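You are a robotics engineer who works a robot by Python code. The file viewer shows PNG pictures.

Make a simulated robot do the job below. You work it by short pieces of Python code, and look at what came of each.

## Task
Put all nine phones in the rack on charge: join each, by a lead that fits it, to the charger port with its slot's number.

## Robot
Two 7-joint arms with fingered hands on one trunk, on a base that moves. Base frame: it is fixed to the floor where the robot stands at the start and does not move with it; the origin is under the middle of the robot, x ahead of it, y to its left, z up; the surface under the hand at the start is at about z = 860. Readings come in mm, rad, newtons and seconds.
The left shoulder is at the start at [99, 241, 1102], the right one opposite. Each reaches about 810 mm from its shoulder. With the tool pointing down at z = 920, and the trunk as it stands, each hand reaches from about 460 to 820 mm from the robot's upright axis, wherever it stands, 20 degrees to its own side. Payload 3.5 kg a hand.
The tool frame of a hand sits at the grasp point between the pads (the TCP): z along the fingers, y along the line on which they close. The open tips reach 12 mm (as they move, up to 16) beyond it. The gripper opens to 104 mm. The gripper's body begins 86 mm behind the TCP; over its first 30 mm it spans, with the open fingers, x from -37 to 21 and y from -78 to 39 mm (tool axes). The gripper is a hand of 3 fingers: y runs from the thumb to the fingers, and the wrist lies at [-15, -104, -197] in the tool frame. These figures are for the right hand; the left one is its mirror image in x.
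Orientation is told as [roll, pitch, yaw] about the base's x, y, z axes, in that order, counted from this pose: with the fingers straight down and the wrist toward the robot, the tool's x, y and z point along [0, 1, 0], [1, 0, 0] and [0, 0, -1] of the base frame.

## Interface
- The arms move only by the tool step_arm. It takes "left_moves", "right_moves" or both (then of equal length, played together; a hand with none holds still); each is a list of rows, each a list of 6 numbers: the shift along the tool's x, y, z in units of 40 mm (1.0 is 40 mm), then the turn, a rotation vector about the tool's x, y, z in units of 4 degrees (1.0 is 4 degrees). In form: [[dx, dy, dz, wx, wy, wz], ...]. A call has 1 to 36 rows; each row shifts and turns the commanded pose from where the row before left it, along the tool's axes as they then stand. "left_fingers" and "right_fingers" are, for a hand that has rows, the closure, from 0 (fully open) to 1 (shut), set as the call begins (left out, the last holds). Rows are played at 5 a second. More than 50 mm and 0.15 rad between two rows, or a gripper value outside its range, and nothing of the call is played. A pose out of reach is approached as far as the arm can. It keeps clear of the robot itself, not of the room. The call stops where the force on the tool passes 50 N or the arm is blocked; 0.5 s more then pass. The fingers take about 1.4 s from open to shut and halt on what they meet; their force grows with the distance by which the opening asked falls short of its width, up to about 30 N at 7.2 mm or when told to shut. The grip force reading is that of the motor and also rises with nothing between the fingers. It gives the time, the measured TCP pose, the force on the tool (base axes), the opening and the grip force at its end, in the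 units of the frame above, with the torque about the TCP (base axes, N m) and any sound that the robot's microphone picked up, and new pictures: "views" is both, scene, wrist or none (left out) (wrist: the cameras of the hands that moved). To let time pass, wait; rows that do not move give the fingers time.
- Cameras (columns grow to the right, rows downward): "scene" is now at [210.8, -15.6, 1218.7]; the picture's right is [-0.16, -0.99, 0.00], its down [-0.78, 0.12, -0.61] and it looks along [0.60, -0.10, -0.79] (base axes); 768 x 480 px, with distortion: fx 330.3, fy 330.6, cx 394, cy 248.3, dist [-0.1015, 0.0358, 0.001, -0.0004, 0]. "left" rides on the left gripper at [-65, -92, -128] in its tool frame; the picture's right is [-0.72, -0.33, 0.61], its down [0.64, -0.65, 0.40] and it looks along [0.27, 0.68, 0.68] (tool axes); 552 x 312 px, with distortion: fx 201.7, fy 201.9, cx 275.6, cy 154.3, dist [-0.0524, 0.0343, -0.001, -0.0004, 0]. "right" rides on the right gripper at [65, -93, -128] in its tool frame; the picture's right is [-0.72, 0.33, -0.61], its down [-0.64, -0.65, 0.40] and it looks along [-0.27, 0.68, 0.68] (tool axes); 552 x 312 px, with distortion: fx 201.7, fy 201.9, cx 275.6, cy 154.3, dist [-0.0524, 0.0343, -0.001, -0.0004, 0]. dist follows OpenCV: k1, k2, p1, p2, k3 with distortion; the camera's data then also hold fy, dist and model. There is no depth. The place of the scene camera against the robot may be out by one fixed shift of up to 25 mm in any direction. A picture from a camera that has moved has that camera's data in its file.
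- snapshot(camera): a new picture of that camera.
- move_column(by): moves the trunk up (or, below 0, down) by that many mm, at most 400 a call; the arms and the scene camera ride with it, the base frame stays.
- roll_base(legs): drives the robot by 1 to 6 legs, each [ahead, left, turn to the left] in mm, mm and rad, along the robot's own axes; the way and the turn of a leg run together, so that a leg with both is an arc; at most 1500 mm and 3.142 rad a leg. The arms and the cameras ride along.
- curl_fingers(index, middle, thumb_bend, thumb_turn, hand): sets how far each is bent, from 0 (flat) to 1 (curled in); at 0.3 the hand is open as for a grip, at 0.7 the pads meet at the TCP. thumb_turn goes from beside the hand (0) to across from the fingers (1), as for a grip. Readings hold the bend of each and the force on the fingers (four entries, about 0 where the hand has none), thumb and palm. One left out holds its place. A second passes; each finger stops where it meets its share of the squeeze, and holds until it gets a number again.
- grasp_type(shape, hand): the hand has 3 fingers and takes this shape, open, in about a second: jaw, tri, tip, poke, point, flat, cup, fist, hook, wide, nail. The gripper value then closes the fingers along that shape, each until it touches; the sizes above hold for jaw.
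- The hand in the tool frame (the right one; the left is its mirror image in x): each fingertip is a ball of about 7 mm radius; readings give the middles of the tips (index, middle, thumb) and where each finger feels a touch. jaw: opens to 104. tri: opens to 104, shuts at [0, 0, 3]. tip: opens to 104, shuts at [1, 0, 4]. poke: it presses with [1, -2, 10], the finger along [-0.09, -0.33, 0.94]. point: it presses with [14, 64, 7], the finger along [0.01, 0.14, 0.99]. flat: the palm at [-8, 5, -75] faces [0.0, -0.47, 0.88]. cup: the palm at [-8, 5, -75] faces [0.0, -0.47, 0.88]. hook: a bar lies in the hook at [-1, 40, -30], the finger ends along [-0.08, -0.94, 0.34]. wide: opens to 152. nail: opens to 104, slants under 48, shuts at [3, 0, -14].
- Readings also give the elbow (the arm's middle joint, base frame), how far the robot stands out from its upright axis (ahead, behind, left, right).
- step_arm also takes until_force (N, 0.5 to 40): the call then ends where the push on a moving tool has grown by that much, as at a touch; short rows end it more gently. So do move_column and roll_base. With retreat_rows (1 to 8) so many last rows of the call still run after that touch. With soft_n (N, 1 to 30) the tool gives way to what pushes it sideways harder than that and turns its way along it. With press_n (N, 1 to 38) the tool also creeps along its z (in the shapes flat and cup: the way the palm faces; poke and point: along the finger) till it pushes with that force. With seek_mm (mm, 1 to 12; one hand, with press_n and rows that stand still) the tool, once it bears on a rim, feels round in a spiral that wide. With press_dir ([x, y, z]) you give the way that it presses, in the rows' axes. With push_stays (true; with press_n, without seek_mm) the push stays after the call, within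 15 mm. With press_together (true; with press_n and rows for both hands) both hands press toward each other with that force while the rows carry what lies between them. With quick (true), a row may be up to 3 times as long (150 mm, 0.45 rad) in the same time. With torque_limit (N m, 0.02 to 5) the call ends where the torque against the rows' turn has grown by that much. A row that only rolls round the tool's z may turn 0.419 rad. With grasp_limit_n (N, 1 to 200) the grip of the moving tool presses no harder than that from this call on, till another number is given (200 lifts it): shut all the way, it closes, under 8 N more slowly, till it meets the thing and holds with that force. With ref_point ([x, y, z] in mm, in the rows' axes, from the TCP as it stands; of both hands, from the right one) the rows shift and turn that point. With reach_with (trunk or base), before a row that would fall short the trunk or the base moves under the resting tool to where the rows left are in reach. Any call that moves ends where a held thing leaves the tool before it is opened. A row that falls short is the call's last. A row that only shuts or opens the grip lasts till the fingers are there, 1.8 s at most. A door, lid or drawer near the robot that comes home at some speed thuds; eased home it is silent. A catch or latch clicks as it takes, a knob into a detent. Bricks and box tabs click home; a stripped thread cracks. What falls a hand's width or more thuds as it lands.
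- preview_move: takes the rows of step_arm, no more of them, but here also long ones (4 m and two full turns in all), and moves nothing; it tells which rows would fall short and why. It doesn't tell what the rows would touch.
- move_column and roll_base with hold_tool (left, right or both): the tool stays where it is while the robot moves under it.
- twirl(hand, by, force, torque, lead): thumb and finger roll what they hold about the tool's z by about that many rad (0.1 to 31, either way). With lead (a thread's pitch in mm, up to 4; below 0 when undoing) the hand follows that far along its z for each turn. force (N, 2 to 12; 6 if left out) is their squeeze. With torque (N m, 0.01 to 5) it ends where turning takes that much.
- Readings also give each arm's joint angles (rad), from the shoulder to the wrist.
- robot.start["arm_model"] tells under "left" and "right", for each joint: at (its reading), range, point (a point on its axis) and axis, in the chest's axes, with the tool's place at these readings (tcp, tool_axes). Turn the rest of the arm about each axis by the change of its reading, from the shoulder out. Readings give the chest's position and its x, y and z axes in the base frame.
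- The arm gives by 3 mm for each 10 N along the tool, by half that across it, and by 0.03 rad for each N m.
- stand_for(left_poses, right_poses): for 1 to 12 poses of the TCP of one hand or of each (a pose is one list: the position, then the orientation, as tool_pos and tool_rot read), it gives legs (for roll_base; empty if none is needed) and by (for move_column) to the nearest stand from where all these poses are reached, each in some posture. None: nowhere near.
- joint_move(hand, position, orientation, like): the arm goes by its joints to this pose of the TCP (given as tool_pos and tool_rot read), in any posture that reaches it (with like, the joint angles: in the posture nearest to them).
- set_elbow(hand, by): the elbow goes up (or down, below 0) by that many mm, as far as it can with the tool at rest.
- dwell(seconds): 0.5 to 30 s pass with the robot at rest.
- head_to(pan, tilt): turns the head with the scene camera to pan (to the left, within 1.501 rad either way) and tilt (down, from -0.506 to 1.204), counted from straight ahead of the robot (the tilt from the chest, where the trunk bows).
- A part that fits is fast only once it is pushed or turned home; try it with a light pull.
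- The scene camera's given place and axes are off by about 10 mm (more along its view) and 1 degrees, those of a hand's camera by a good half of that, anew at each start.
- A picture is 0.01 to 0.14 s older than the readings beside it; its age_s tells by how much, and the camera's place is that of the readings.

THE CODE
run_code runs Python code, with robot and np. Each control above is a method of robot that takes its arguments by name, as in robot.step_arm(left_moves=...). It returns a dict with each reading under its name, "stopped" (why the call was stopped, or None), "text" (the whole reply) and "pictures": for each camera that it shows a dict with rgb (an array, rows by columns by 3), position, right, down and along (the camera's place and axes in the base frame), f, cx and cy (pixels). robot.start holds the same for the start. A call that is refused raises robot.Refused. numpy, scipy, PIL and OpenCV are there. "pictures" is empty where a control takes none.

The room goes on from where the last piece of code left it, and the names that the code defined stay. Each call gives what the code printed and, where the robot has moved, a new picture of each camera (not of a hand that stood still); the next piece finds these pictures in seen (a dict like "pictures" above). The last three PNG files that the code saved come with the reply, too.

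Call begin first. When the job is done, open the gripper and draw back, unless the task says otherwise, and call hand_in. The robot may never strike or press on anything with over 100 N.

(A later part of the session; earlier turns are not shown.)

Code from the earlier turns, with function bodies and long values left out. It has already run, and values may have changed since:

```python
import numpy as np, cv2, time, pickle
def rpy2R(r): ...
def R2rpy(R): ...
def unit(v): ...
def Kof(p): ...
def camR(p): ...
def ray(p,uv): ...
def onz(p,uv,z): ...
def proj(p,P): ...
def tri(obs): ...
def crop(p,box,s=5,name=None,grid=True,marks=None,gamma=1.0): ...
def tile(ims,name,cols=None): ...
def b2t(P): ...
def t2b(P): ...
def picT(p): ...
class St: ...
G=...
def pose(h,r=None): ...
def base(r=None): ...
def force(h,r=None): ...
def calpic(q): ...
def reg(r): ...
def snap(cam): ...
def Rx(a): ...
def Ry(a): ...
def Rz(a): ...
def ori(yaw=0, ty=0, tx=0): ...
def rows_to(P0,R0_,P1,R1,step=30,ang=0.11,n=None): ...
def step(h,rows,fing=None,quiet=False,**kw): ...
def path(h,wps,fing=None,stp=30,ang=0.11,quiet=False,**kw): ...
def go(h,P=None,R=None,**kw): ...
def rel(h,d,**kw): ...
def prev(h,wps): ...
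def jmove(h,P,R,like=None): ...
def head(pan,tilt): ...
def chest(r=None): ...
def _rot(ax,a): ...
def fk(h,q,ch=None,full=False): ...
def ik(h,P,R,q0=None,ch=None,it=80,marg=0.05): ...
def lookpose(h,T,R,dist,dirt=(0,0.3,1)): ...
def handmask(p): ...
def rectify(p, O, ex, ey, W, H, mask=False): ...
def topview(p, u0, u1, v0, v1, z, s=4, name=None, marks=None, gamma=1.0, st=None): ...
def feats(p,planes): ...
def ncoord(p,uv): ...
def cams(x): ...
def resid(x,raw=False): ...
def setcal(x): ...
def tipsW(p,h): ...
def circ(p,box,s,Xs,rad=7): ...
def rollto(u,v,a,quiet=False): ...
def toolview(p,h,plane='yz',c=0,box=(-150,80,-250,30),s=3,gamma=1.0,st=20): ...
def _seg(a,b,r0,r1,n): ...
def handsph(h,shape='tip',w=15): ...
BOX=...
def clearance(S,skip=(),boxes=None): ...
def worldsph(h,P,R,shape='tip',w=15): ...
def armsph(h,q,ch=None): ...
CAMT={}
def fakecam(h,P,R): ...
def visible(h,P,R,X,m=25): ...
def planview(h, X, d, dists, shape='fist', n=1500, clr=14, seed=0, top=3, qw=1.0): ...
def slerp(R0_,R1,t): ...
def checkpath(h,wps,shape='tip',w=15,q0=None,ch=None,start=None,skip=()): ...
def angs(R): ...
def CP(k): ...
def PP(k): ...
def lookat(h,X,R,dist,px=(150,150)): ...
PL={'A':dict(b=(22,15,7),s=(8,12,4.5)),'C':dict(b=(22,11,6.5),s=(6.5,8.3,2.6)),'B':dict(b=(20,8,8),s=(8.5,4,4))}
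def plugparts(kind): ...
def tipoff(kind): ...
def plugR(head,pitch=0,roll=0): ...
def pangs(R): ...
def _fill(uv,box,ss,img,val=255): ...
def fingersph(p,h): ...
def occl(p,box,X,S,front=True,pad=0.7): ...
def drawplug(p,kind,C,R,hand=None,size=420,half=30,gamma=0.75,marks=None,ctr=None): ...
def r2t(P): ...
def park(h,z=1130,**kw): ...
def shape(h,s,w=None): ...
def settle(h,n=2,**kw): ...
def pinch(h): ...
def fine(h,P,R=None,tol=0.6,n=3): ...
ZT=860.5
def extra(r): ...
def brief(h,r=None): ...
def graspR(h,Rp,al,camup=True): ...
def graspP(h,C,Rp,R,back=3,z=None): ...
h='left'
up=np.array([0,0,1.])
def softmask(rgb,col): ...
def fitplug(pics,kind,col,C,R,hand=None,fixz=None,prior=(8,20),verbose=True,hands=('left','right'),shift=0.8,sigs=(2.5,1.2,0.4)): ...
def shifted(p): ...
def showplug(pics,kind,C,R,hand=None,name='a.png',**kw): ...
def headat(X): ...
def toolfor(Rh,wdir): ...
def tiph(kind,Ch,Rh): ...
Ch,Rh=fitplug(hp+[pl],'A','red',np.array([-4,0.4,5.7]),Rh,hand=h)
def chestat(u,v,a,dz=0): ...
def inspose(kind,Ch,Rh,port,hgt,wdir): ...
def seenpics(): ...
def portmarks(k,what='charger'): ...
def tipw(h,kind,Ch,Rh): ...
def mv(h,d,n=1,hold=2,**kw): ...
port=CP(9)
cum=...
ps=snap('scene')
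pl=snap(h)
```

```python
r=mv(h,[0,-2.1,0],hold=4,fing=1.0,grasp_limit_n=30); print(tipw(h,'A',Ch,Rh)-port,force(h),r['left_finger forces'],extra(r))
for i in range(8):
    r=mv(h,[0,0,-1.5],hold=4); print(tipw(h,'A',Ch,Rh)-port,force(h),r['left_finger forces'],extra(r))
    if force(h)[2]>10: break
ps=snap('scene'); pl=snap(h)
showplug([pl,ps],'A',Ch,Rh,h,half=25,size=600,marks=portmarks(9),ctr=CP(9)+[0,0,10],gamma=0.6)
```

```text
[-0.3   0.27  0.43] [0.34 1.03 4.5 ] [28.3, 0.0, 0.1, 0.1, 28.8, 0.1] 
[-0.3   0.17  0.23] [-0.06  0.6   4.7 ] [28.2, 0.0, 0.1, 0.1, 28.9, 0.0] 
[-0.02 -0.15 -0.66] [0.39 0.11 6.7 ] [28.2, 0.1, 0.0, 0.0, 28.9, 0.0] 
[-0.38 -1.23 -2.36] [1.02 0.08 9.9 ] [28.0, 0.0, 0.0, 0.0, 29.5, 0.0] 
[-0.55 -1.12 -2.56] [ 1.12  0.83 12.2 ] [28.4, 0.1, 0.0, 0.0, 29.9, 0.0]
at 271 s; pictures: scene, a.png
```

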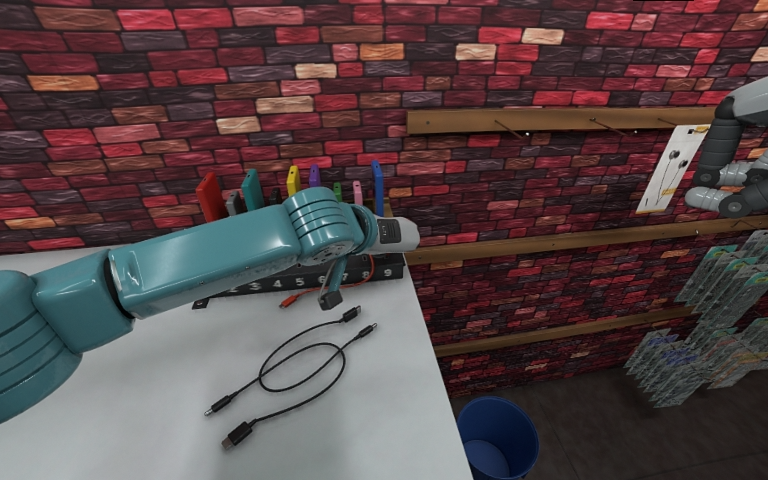

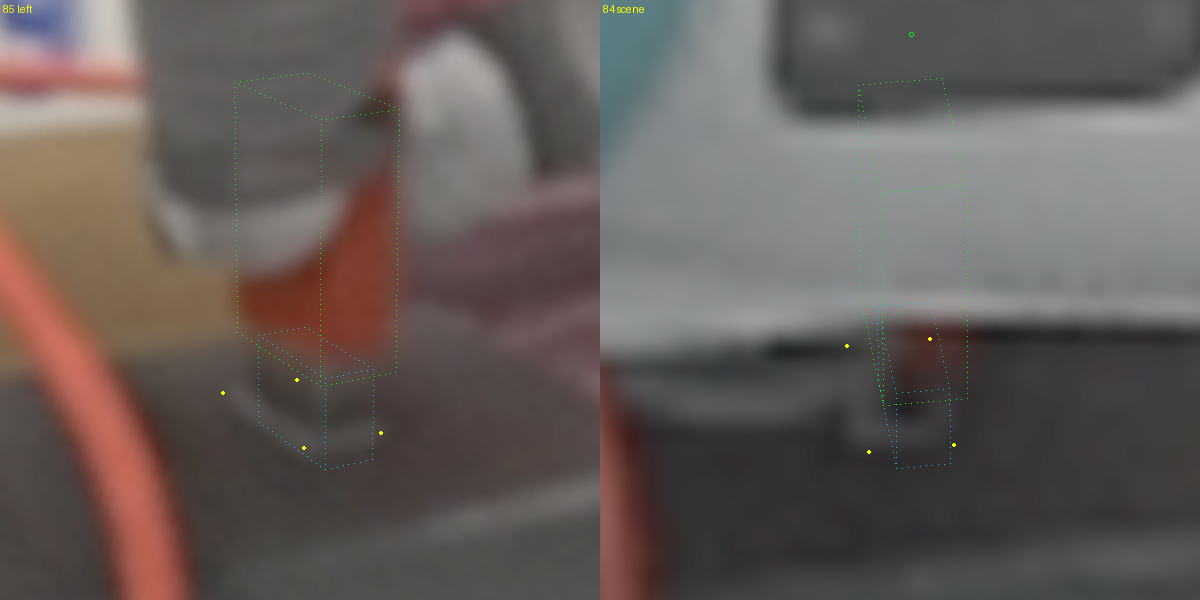

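```python
r=mv(h,[0,0,7],n=2,hold=4); print(tipw(h,'A',Ch,Rh)-port,force(h),r['left_finger forces'],extra(r))
pg=G.pics[76]
# pegs: where are they
print(tri([(pg,(527,133)),(G.pics[0],(637,125))]),tri([(pg,(499,120)),(G.pics[0],(595,113))]),tri([(pg,(409,112)),(G.pics[0],(513,100))]))
res=planview('right',CP(9)+[0,0,5],(-0.15,-1,0.45),range(70,200,10),clr=25,n=3000)
for s,ds,P,R,q in res: print(round(s),ds,P,angs(R),q, np.linalg.norm(worldsph('right',P,R,'fist')[:,None,:3]-worldsph('left',*pose('left'))[None,:,:3],axis=2).min())
print(G.r['right_joint angles'])
```

```text
[ 0.79 -0.53 -0.37] [0.24 0.27 3.5 ] [28.4, 0.0, 0.0, 0.0, 28.9, 0.1] 
(array([ 737.87, -693.21, 1094.27]), [array([0. , 0.7]), array([ 0.1, -0.6])]) (array([ 882.44, -711.38, 1076.6 ]), [array([0. , 0.6]), array([ 0.1, -0.6])]) (array([ 897.89, -524.88, 1095.6 ]), [array([-0.1, -0.6]), array([-0. ,  0.5])])
56 80 [ 591.67 -379.49  918.58] [-115.07  -58.23   65.15] [ 1.71  0.31 -1.74  0.87  2.73 -1.5   2.67] 26.011851447431148
74 130 [ 640.56 -525.    792.21] [-33.38  27.48  53.41] [ 1.62  0.44 -1.82  0.75  2.29 -1.13  0.58] 79.76411550553033
77 140 [ 752.   -517.74  812.05] [-30.25  52.74  20.6 ] [ 1.47  0.54 -1.59  0.95  2.04 -0.4   0.64] 86.46599982550067
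[2.632, 1.419, -1.552, 2.203, 1.936, -1.567, 0.461]
at 272 s; pictures: scene
```

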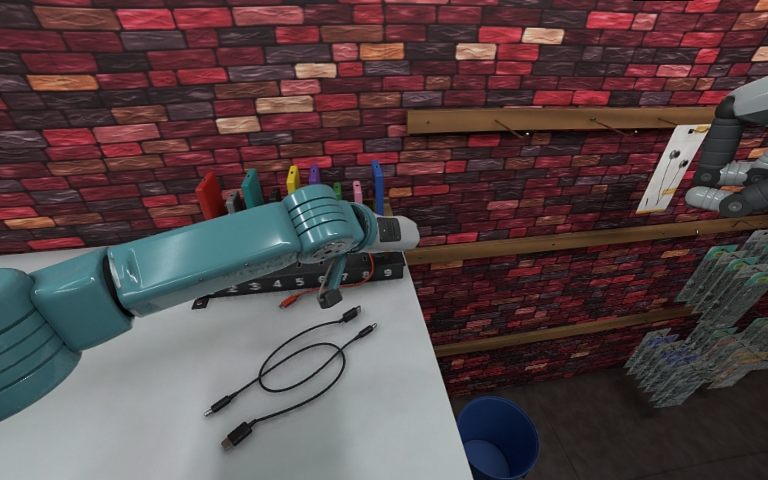

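```python
BOX['pegs']=[725,900,-1500,-680,1055,1115]; BOX['rail']=[860,900,-1500,-515,1050,1105]
s,ds,P,R,q=res[1]; P=P+[0,-10,0]
wps=[((540,-640,960),ori(-10,10,30)),(P+[-20,-50,20],R),(P,R)]
c=checkpath('right',wps,'fist'); print(c)
path('right',wps); settle('right'); pr=snap('right'); pl=snap('left'); print(pr['position'])
showplug([pl,pr],'A',Ch,Rh,h,half=25,size=700,marks=portmarks(9),ctr=CP(9)+[0,0,10],gamma=0.6)
```

```text
{'hand': (37.2, 'table', 37), 'arm': (61.8, 'pegs', 13), 'err': np.float64(0.1), 'jump': np.float64(0.15), 'q': array([ 1.6 ,  0.45, -1.77,  0.73,  2.25, -1.15,  0.57])}
t276 r P[ 639.5 -536.8  791.5] F[-0.3 -0.8  0.9] w95.8 ff(0.1, 0.0, 0.1) err 2.2 mm 0.2 deg
[ 682.34 -576.78  952.71]
at 277 s; pictures: scene, right, a.png
```

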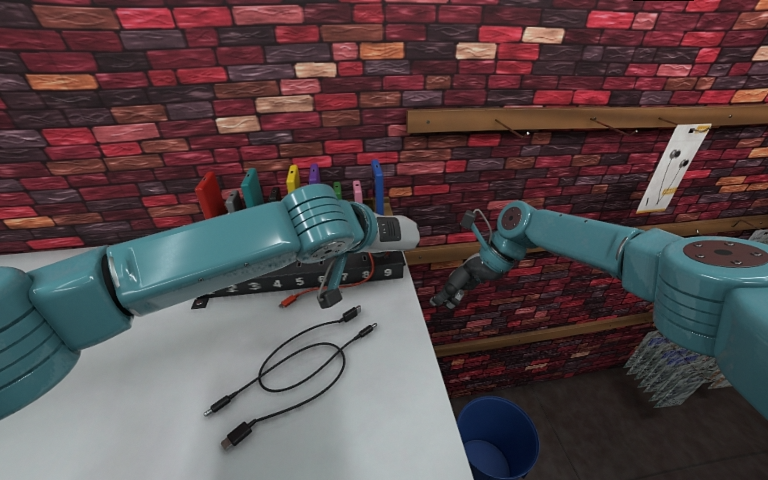

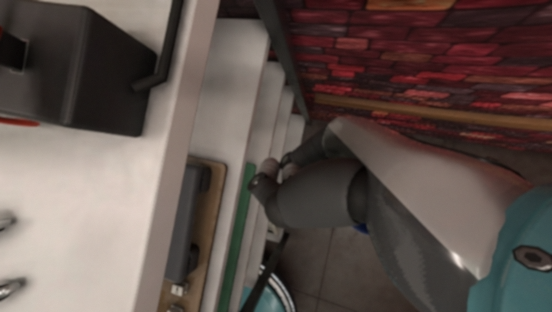

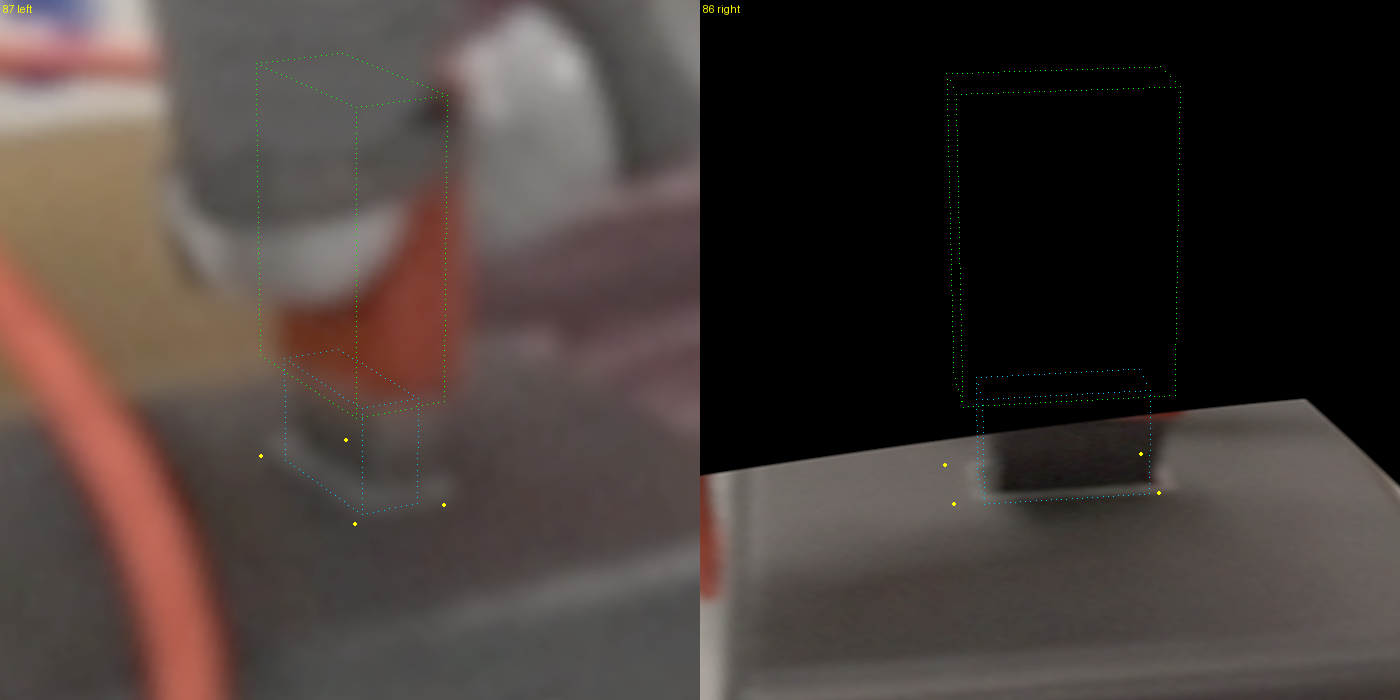

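```python
P,R=pose('right'); c=pr['position']; Rr=Rx(18); 
R2=Rr@R; P2=c+np.array([5,0,-10])-R2@CAMT['right'][0]
print(P2,checkpath('right',[(P2,R2)],'fist'))
Rr=Rx(10); R2=Rr@R; P2=c+np.array([5,-15,15])-R2@CAMT['right'][0]
cc=checkpath('right',[(P2,R2)],'fist'); print(P2,cc)
if cc['hand'][0]>12:
    go('right',P2,R2); settle('right'); pr=snap('right')
    showplug([pr],'A',Ch,Rh,h,half=30,size=800,marks=portmarks(9),ctr=CP(9)+[0,0,15],gamma=0.5)
```

```text
[ 645.41 -488.24  800.84] {'hand': (-7.7, 'table', 37), 'arm': (78.5, 'pegs', 13), 'err': np.float64(0.2), 'jump': np.float64(0.14), 'q': array([ 1.47,  0.32, -1.57,  0.45,  2.44, -1.26,  0.34])}
[ 645.41 -523.84  814.9 ] {'hand': (27.0, 'table', 37), 'arm': (68.5, 'pegs', 13), 'err': np.float64(0.1), 'jump': np.float64(0.06), 'q': array([ 1.56,  0.44, -1.65,  0.63,  2.35, -1.23,  0.46])}
t278 r P[ 644.3 -522.4  814.4] F[0.4 0.  0.1] w95.8 ff(0.1, 0.0, 0.0) err 1.9 mm 0.2 deg
at 278 s; pictures: scene, right, a.png
```

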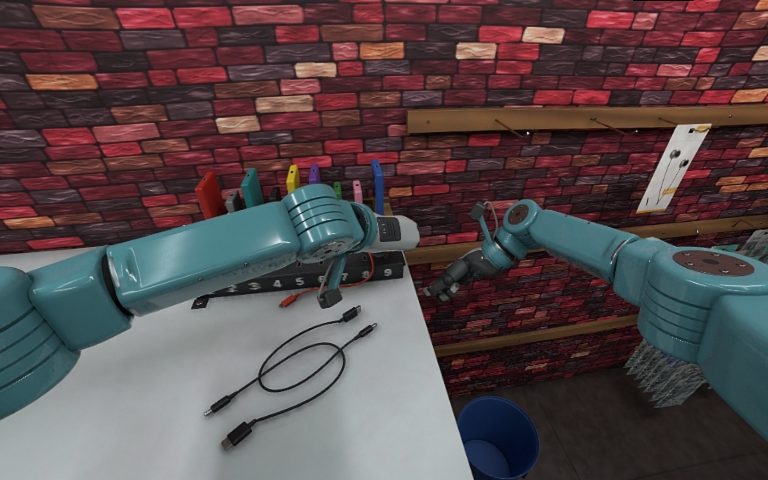

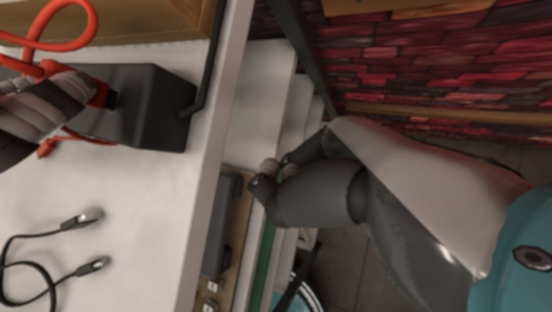

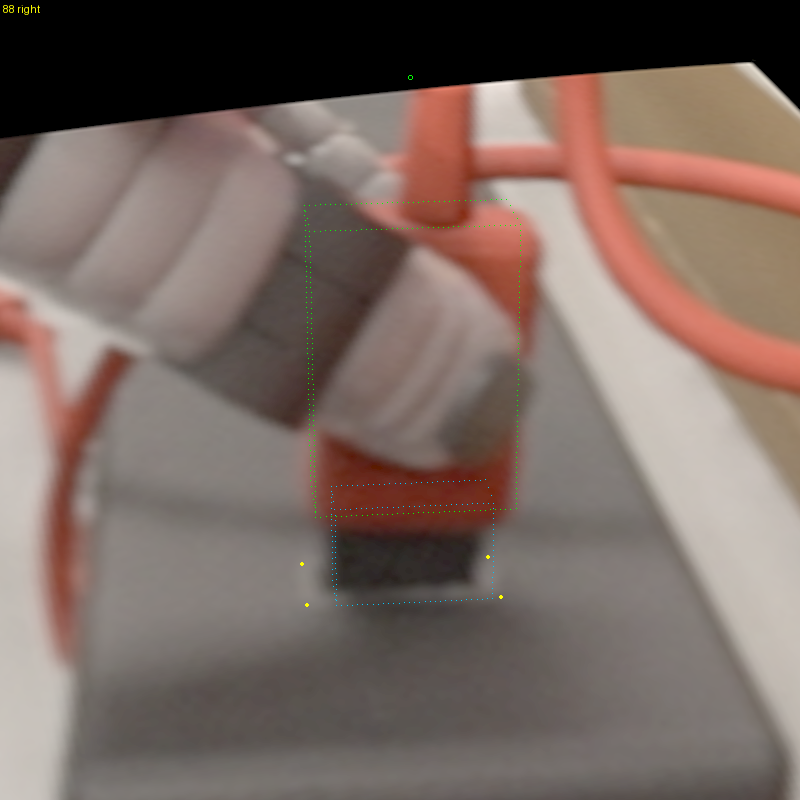

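```python
def rotabout(h,X,Rr,d=(0,0,0),n=1,hold=3,**kw):
    P,R=pose(h); return step(h,rows_to(P,R,X+Rr@(P-X)+np.array(d,float),Rr@R,n=n)+[[0]*6]*hold,quiet=True,**kw)
def torque(h): return b2t(G.r[h+'_torque'])
def rep(): print(tipw(h,'A',Ch,Rh)-port,force(h),torque(h),G.r[h+'_finger forces'][0::4],extra(G.r))
ims=[]
rotabout(h,port,Ry(-4)); rep(); ims.append(snap('right'))
for i in range(6):
    r=mv(h,[0,0,-1.5],hold=3); rep()
    if force(h)[2]>13: break
ims.append(snap('right'))
for a in (4,-8,4):
    rotabout(h,port,Rz(a),n=2); rep()
ims.append(snap('right'))
showplug(ims,None,CP(9),np.eye(3),half=25,size=500,marks=portmarks(9),ctr=CP(9)+[0,0,12],gamma=0.5)
```

```text
[ 0.77 -0.48 -0.28] [1.18 0.23 5.5 ] [ 0.01  0.01 -0.01] [28.3, 29.3] 
[ 0.73 -0.63 -0.48] [1.25 0.35 6.3 ] [ 0.03 -0.02 -0.01] [28.4, 29.6] 
[ 0.74 -0.85 -0.67] [0.87 0.97 7.4 ] [-0.04 -0.01 -0.01] [28.2, 29.6] 
[ 0.95 -1.4  -1.46] [0.63 1.11 9.5 ] [ 0.02  0.01 -0.07] [28.2, 29.9] 
[ 0.8  -1.46 -1.66] [ 1.47  0.31 11.8 ] [ 0.02 -0.03 -0.01] [28.3, 29.8] 
[-0.76 -1.29 -1.15] [ 1.13  0.42 13.7 ] [ 0.03  0.01 -0.05] [28.1, 30.3] 
[-0.73 -1.98 -1.56] [ 1.01 -0.65 12.6 ] [-0.03 -0.03 -0.08] [28.2, 29.8] 
[-0.53  0.66 -5.06] [-0.11  2.25  9.3 ] [ 0.03 -0.1  -0.01] [28.0, 30.4] 
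[-0.41  1.36 -5.34] [0.48 2.   9.3 ] [ 0.02 -0.05 -0.09] [27.9, 30.2]
at 287 s; pictures: scene, left, a.png
```

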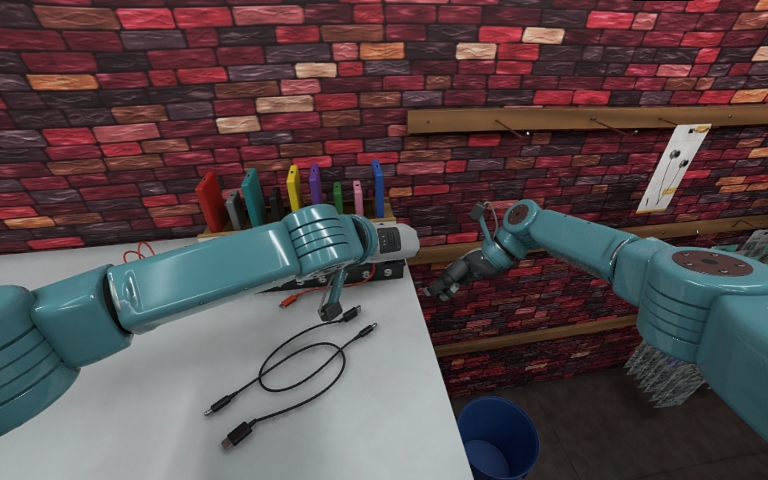

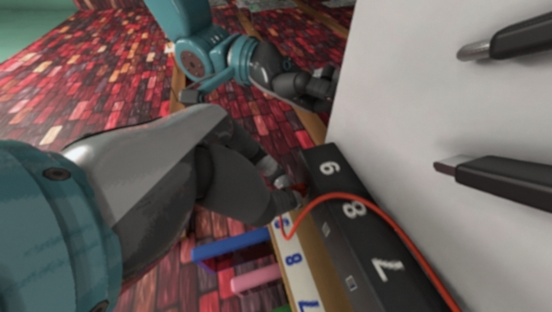

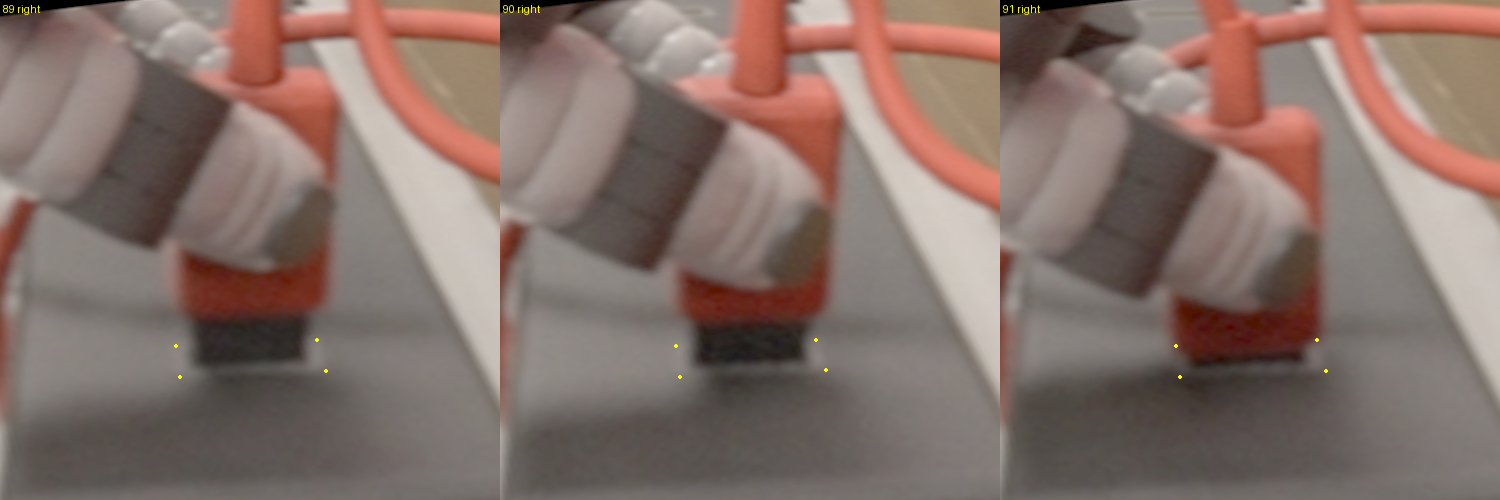

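```python
ims=[]
rotabout(h,port,Rz(-3),d=(0,0.8,0)); rep()
for i in range(7):
    r=mv(h,[0,0,-1.5],hold=3); rep()
    if i==2: ims.append(snap('right'))
    if force(h)[2]>17: break
ims.append(snap('right')); print([k for k in r.keys() if not k.startswith(('left','right'))])
showplug(ims,None,CP(9),np.eye(3),half=25,size=500,marks=portmarks(9),ctr=CP(9)+[0,0,12],gamma=0.5)
```

```text
[-1.2   0.89 -3.64] [0.41 0.01 7.9 ] [-0.   -0.03  0.02] [27.4, 28.2] 
[-0.82  1.   -6.44] [-0.75  0.83  8.  ] [ 0.07 -0.02  0.02] [27.2, 28.4]  | heard: snap
[-0.18 -0.27 -7.54] [ 0.24  1.73 11.7 ] [ 0.02 -0.05  0.02] [27.5, 28.8] 
[-0.18 -0.1  -7.84] [ 1.28  0.25 11.7 ] [ 0.01 -0.05  0.  ] [28.0, 28.6] 
[-1.22  0.65 -7.44] [-0.14  1.62 14.2 ] [ 0.05 -0.05  0.  ] [27.4, 29.7] 
[-1.36  0.52 -7.73] [ 0.37  1.66 15.8 ] [ 0.03 -0.06  0.01] [27.4, 29.8] 
[-1.54  0.63 -7.92] [ 1.82  0.92 17.5 ] [-0.03 -0.04  0.02] [27.9, 29.3] 
['stopped', 'text', 't', 'trunk travel left (down, up)', 'robot x, y, heading', 'stands out', 'chest position', 'chest axes', 'head pan, tilt', 'pictures']
at 293 s; pictures: scene, left, a.png
```

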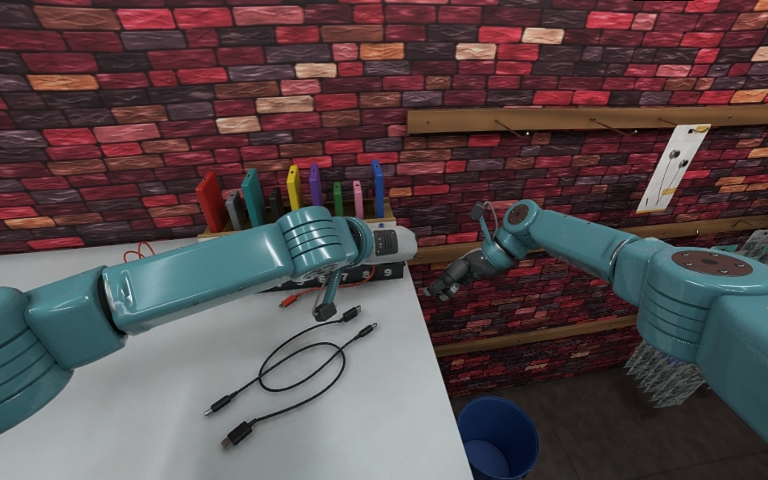

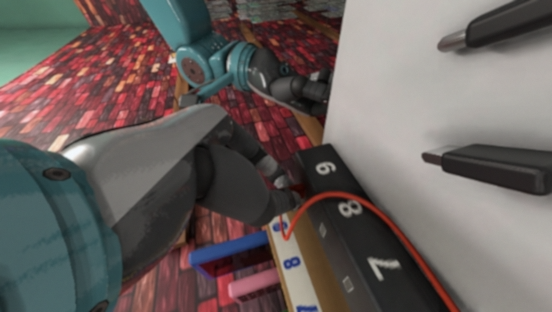

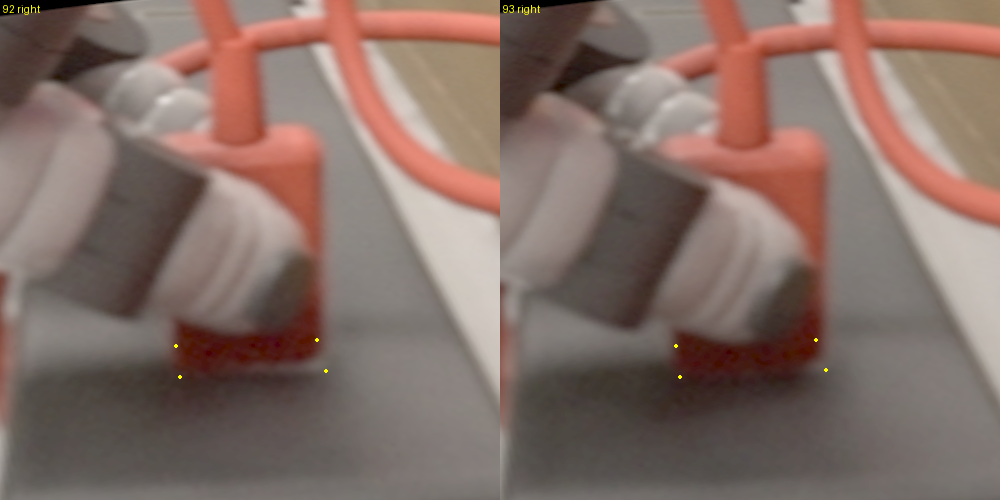

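```python
def unload(h,f=1.5):
    for i in range(5):
        F=force(h)[2]
        if F<f: break
        mv(h,[0,0,min(5,0.55*F)],hold=2)
    print('unloaded',force(h))
unload(h)
step(h,[[0]*6]*2,fing=1-17/103.)
P,R=pose(h); go(h,P-R[:,2]*30+[0,0,8],stp=6,until_force=4); 
pr=snap('right')
path(h,[(pose(h)[0]+[-60,10,60],None)],stp=15)
park('left')
wps=[(pose('right')[0]+[-30,-60,30],None),((540,-620,1000),ori(0,10,20)),((500,-480,1060),ori(10))]
print(checkpath('right',wps,'fist')); path('right',wps)
headat((680,-330,900)); ps=snap('scene'); c=proj(ps,np.array([680,-350,900])); crop(ps,(c[0]-110,c[1]-90,c[0]+110,c[1]+70),5,'a.png')
```

```text
unloaded [ 1.84 -0.63 -2.  ]
t298 l P[ 694.8 -448.1  915.6] F[-0.4 -0.2  0.7] w18.8 ff(0.0, 0.0, 0.0)
t300 l P[ 672.2 -447.7  941. ] F[ 0.4 -0.6 -0.2] w18.8 ff(0.1, 0.0, 0.0) err 1.6 mm 0.0 deg
t301 l P[ 611.6 -439.2 1001.9] F[ 0.6 -0.3 -0.8] w18.7 ff(0.0, 0.0, 0.0) err 1.9 mm 0.1 deg
{'hand': (47.3, 'table', 37), 'arm': (62.3, 'pegs', 13), 'err': np.float64(0.1), 'jump': np.float64(0.18), 'q': array([ 2.42,  0.69, -1.72,  2.13,  1.5 , -1.34,  1.3 ])}
t310 r P[ 498.5 -480.7 1062.1] F[0.2 0.1 0.1] w95.8 ff(0.1, 0.0, 0.0) err 2.7 mm 0.2 deg
at 311 s; pictures: scene, right, left, a.png
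```

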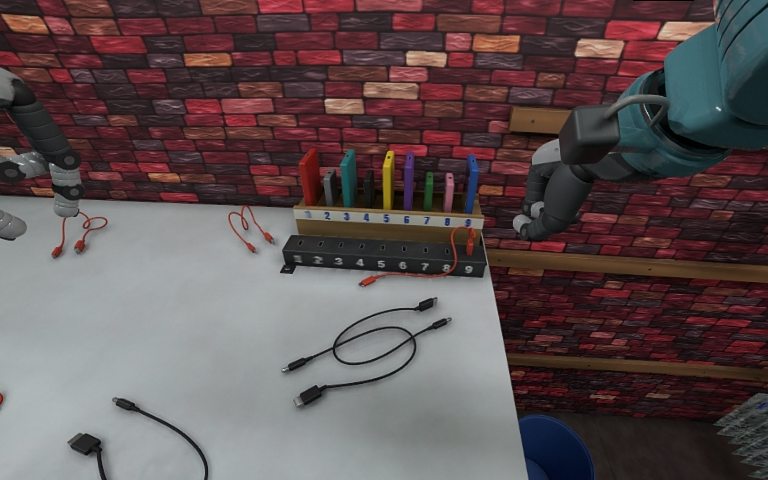

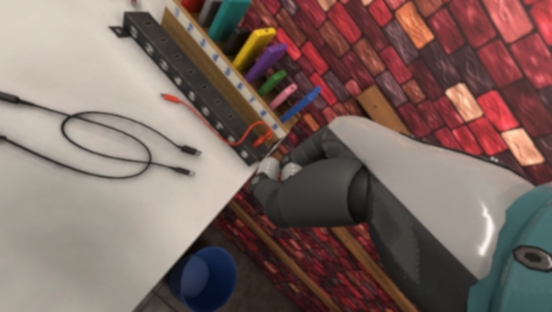

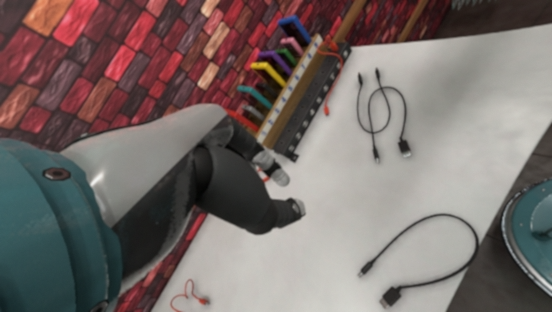

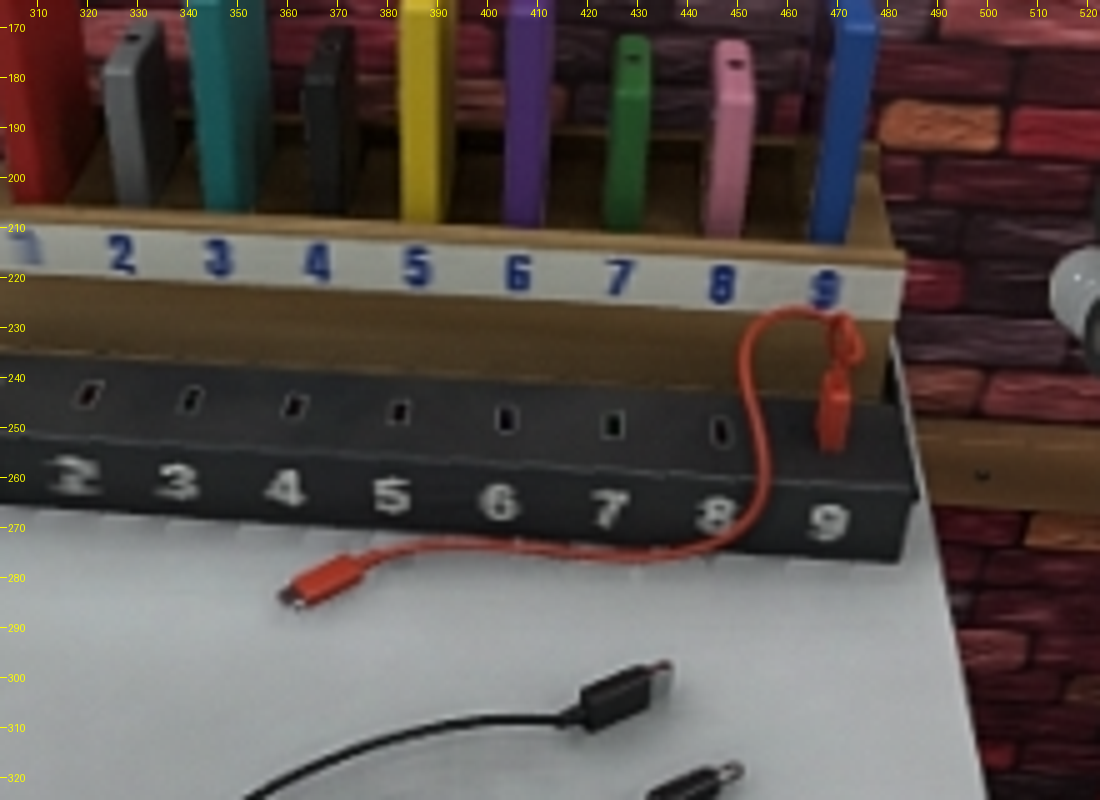

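```python
PL['A']['s']=(9,12,4.5)
X=onz(ps,(368,281),865); print(X)
R=ori(10,0,0); P=lookat('right',X,R,190,(170,150)); P[2]=max(P[2],930); print(P,checkpath('right',[(P,R)],'fist'))
go('right',P,R,quiet=True); settle('right'); p1=snap('right')
best=None
for roll in (0,45,90,135):
    C_,R_=fitplug([p1,ps],'C','red',X,plugR(125,0,roll),fixz=ZT)
    if best is None or G.cost<best[0]: best=(G.cost,C_,R_,G.shift)
_,CC,RC,G.shift=best
showplug([p1,ps],'C',CC,RC,half=25,size=500)
```

```text
[ 644.92 -276.56  865.  ]
[ 655.16 -361.98  930.  ] {'hand': (44.7, 'charger', 37), 'arm': (190.3, 'phones', 13), 'err': np.float64(0.0), 'jump': np.float64(0.11), 'q': array([ 2.03,  0.16, -1.85,  1.38,  1.25, -1.07,  1.19])}
fit C [ 643.6 -277.2  867.5] angs [125.1  10.5  20.5] cost 30.2 sh [ 0.2  0.  -0.1 -0.1]
fit C [ 643.9 -277.3  867.4] angs [124.9  10.5  21.6] cost 30.1 sh [ 0.1  0.2 -0.  -0.1]
fit C [ 642.8 -277.7  868.6] angs [124.8  11.8 102. ] cost 30.8 sh [ 0.3 -0.2 -0.2  0.2]
fit C [ 643.1 -277.1  867.8] angs [126.3   8.9 147. ] cost 30.5 sh [ 0.5  0.  -0.  -0.1]
at 313 s; pictures: scene, right, a.png
```

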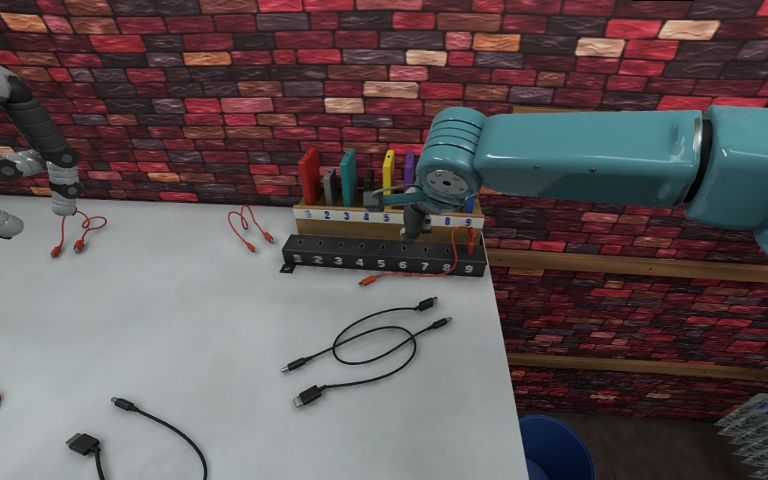

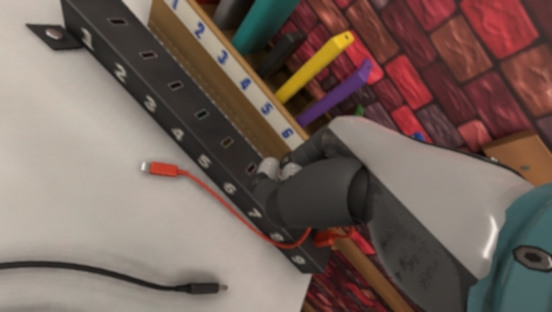

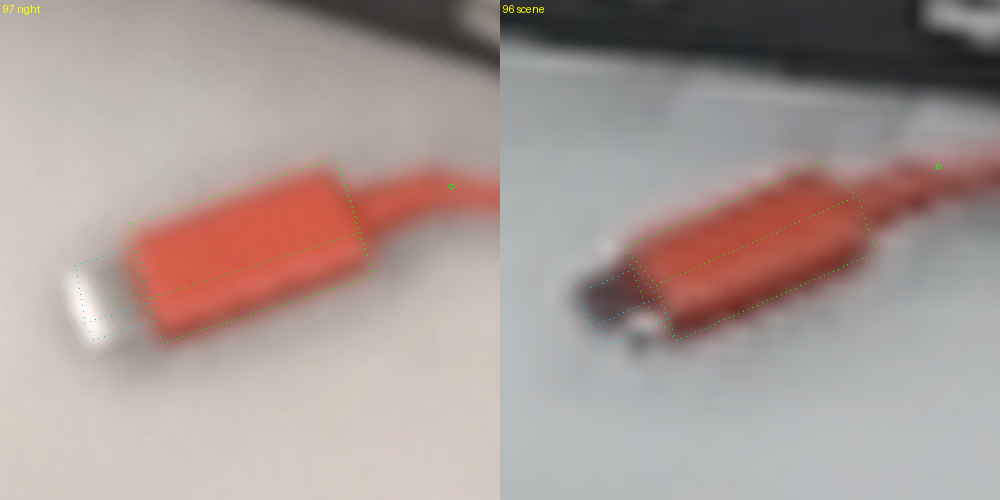

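```python
h='right'
go(h,(560,-400,1000),ori(20),quiet=True); shape(h,'tip',21); print(G.r['right_fingertips'])
for al in (-30,-20,-10,0,20):
    for dy in (0,10,20):
        R=Rz(dy)@graspR(h,RC,al); P=graspP(h,CC,RC,R,3,870)
        print(al,dy,clearance(worldsph(h,P,R,'tip',21),skip=('table',)),end='; ')
    print()
Pi=PP(9)+[0,0,25]; Ri=ori(0,-40)
print(clearance(worldsph(h,Pi,Ri,'tip',11)))
for a in (0.4,0.6,0.8,1.0):
    for v in (-380,-320,-260,-200):
        ch=chestat(35,v,a); q,e=ik(h,Pi+[0,0,10],Ri,None,ch,it=150,marg=0.1); q2,e2=ik(h,CC+[0,0,8],ori(35,-20),None,ch,marg=0.1); q3,e3=ik(h,np.array([580,-300,872.]),ori(30,45),None,ch,marg=0.1)
        print(a,v,q,round(e),round(e2),round(e3))
```

```text
[[-0.2, 17.4, 4.4], [-9.2, -4.5, -46.8], [-0.1, -18.2, 4.1]]
-30 0 (8.3, 'charger', 25); -30 10 (12.4, 'charger', 28); -30 20 (16.6, 'charger', 28); 
-20 0 (5.7, 'charger', 25); -20 10 (11.3, 'charger', 27); -20 20 (14.4, 'charger', 40); 
-10 0 (3.5, 'charger', 25); -10 10 (8.2, 'charger', 25); -10 20 (10.8, 'charger', 40); 
0 0 (1.6, 'charger', 25); 0 10 (5.0, 'charger', 25); 0 20 (7.5, 'charger', 40); 
20 0 (-2.1, 'charger', 27); 20 10 (-1.3, 'charger', 25); 20 20 (0.6, 'charger', 40); 
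(19.8, 'phones', 28)
0.4 -380 [ 2.24  0.33 -2.13  0.92  1.23 -1.54  0.64] 0 0 0
0.4 -320 [ 2.3   0.52 -2.14  1.11  1.18 -1.53  0.66] 0 0 0
0.4 -260 [ 2.34  0.69 -2.14  1.23  1.11 -1.51  0.62] 0 0 0
0.4 -200 [ 2.38  0.84 -2.14  1.3   1.05 -1.47  0.55] 0 0 0
0.6 -380 [ 2.38  0.72 -2.18  1.27  1.13 -1.65  0.75] 0 0 0
0.6 -320 [ 2.44  0.9  -2.18  1.4   1.05 -1.65  0.7 ] 0 0 0
0.6 -260 [ 2.49  1.07 -2.17  1.47  0.96 -1.64  0.6 ] 0 0 0
0.6 -200 [ 2.53  1.23 -2.15  1.5   0.88 -1.62  0.48] 0 0 0
0.8 -380 [ 2.53  1.11 -2.21  1.51  0.96 -1.8   0.72] 0 0 0
0.8 -320 [ 2.68  1.28 -2.28  1.59  0.87 -1.8   0.61] 0 0 0
0.8 -260 [ 2.85  1.46 -2.33  1.63  0.75 -1.8   0.44] 0 0 0
0.8 -200 [ 2.46  1.62 -1.81  1.62  0.62 -1.78  0.25] 0 9 0
1.0 -380 [ 2.87  1.47 -2.36  1.58  0.71 -1.91  0.52] 18 0 0
1.0 -320 [ 1.43  1.71 -0.87  1.69  0.7  -1.89  0.44] 0 13 0
1.0 -260 [ 2.87  1.84 -1.97  1.67  0.36 -1.91  0.05] 16 25 0
1.0 -200 [ 2.87  1.92 -1.81  1.66  0.28 -1.88 -0.14] 0 20 26
at 318 s; pictures: scene, right
```

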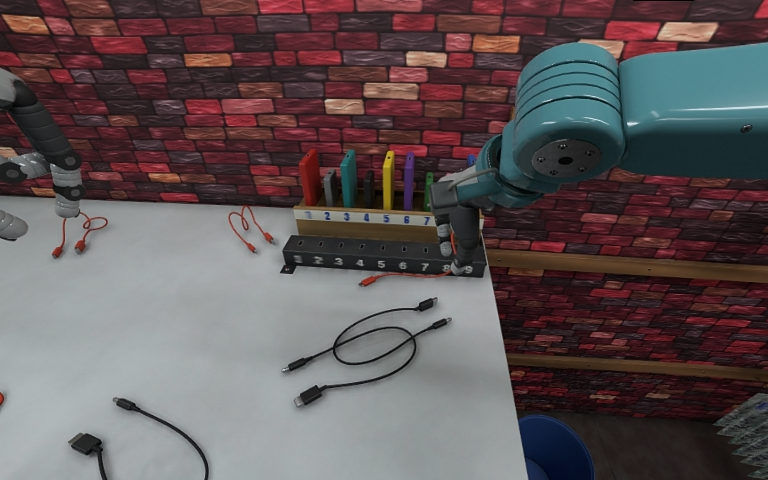

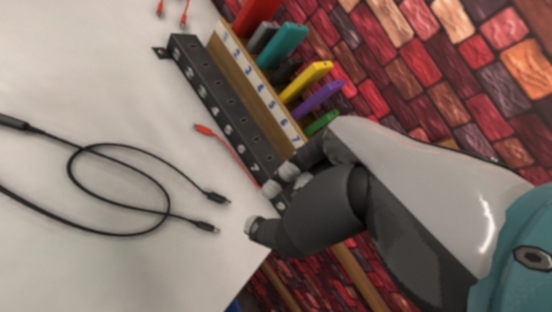

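```python
go(h,(480,-430,1020),ori(10),quiet=True)
rollto(32,-320,0.4)
R=Rz(7)@graspR(h,RC,-8); P=graspP(h,CC,RC,R,3,869.3)
wps=[(P+up*70,R),(P+up*25,R)]; print(checkpath(h,wps,w=21)); path(h,wps)
headat(CC); 
go(h,P,R,stp=8,until_force=4); settle(h); pr=snap(h); ps=snap('scene'); print(brief(h),G.r.get('right_touch'))
C2,R2=fitplug([pr,ps],'C','red',CC,RC,fixz=ZT,sigs=(1.2,0.4))
showplug([pr,ps],'C',C2,R2,half=30,size=500,marks=[pose(h)[0]+pose(h)[1]@pinch(h)])
```

```text
base [  27.27 -322.95    0.4 ] None
{'hand': (10.3, 'charger', 28), 'arm': (174.0, 'phones', 13), 'err': np.float64(0.0), 'jump': np.float64(0.08), 'q': array([ 2.07,  0.81, -1.96,  1.9 ,  1.08, -0.97,  0.92])}
t323 r P[ 644. -279.  899.] F[ 0.8  0.1 -0.1] w20.8 ff(0.0, 0.0, 0.0) err 1.8 mm 0.2 deg
t326 r P[ 647.5 -279.7  873. ] F[0.2 0.6 0.5] w20.8 ff(0.0, 0.0, 0.1) err 1.9 mm 0.2 deg
t326 r P[ 647.3 -279.6  873.3] F[-0.1 -0.5  0.4] w20.8 ff(0.1, 0.0, 0.0) None
fit C [ 645.1 -275.5  865.1] angs [133.2  -0.2  19.1] cost 9.2 sh [-0.2  0.   0.  -0. ]
at 326 s; pictures: scene, right, left, a.png
```

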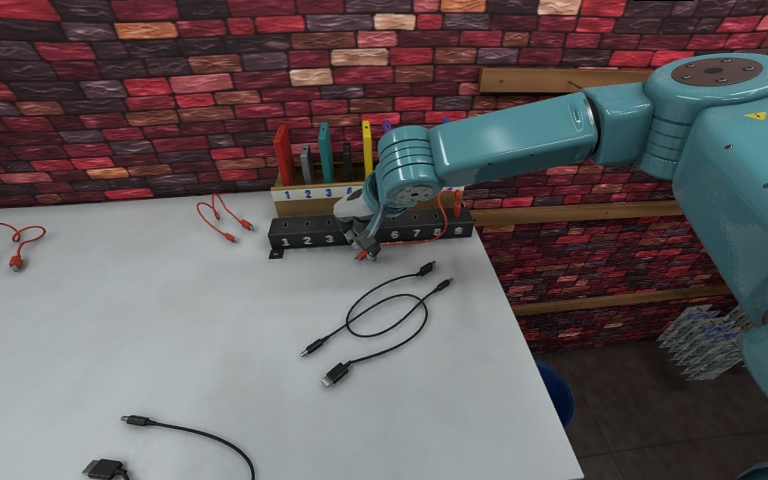

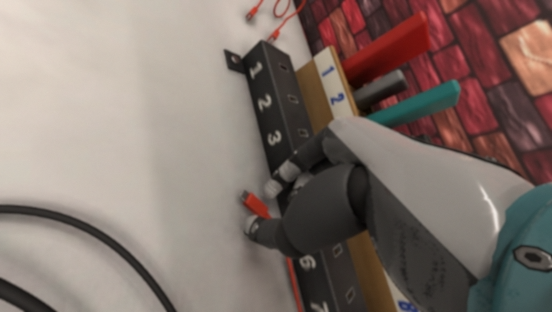

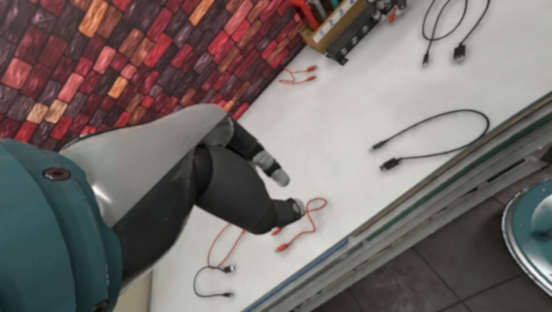

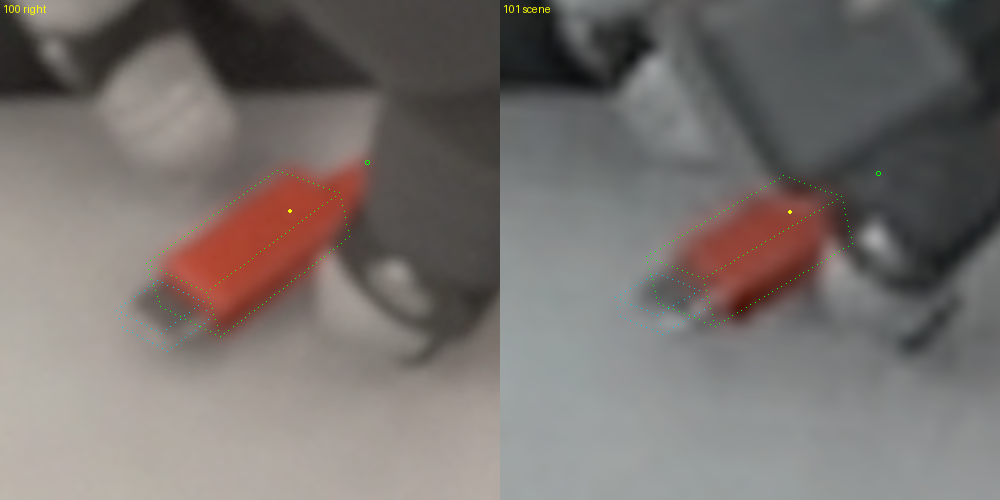

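```python
def touchdown(h,maxd=6,f=1.5):
    for i in range(int(maxd/0.8)):
        ff=G.r[h+'_finger forces']
        if max(ff[0],ff[4])>f*0.6 or force(h)[2]>f+1.2: break
        mv(h,[0,0,-0.8],hold=2)
    print('down',brief(h),G.r.get(h+'_touch'))
def grip(h,f=20):
    r=step(h,[[0]*6]*2,fing=1.0,grasp_limit_n=6,quiet=True); a=(r[h+'_grip_width'],r.get(h+'_touch'))
    r=step(h,[[0]*6]*3,fing=1.0,grasp_limit_n=f,quiet=True); print('grip',a,'->',brief(h),r.get(h+'_touch'))
touchdown(h); grip(h,15)
P,R=pose(h); go(h,P+[-12,0,25],stp=6); print(G.r.get('right_touch'))
pr=snap(h); ps=snap('scene')
Ch,Rh=R.T@(CC-P),R.T@RC
Ch,Rh=fitplug([pr,ps],'C','red',Ch,Rh,hand=h); showplug([pr,ps],'C',Ch,Rh,h,half=25,size=500)
```

```text
down t328 r P[ 646.  -278.8  871.6] F[ 1.4 -0.5  2.7] w21.2 ff(0.9, 0.0, 0.9) [[3.0, 19.3, 12.3], None, [2.5, -21.6, 12.3]]
grip (3.8, [[2.3, 8.6, 8.8], None, [0.4, -6.0, 5.9]]) -> t330 r P[ 646.3 -277.2  871.8] F[0.3 0.3 3. ] w8.1 ff(5.4, 0.0, 4.7) [[0.5, 6.4, 6.1], None, [1.0, -6.0, 5.4]]
t331 r P[ 639.3 -281.2  885.1] F[ 1.1 -0.4  0.3] w0.1 ff(0.0, 0.0, 0.0) STOP:stopped in row 5 (right hand): the held thing left the tool; the commanded pose is now the measured one
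t331 r P[ 639.3 -281.2  885.1] F[ 1.1 -0.4  0.3] w0.1 ff(0.0, 0.0, 0.0) STOP:stopped in row 5 (right hand): the held thing left the tool; the commanded pose is now the measured one err 13.3 mm 0.1 deg
None
fit C [ 5.9 -3.4  9.5] axis ([0.992, 0.074, 0.099], [0.11, -0.87, -0.48]) cost 8.7 sh [ 0.2 -0.  -0.2  0.2]
at 331 s; pictures: scene, right, a.png
```

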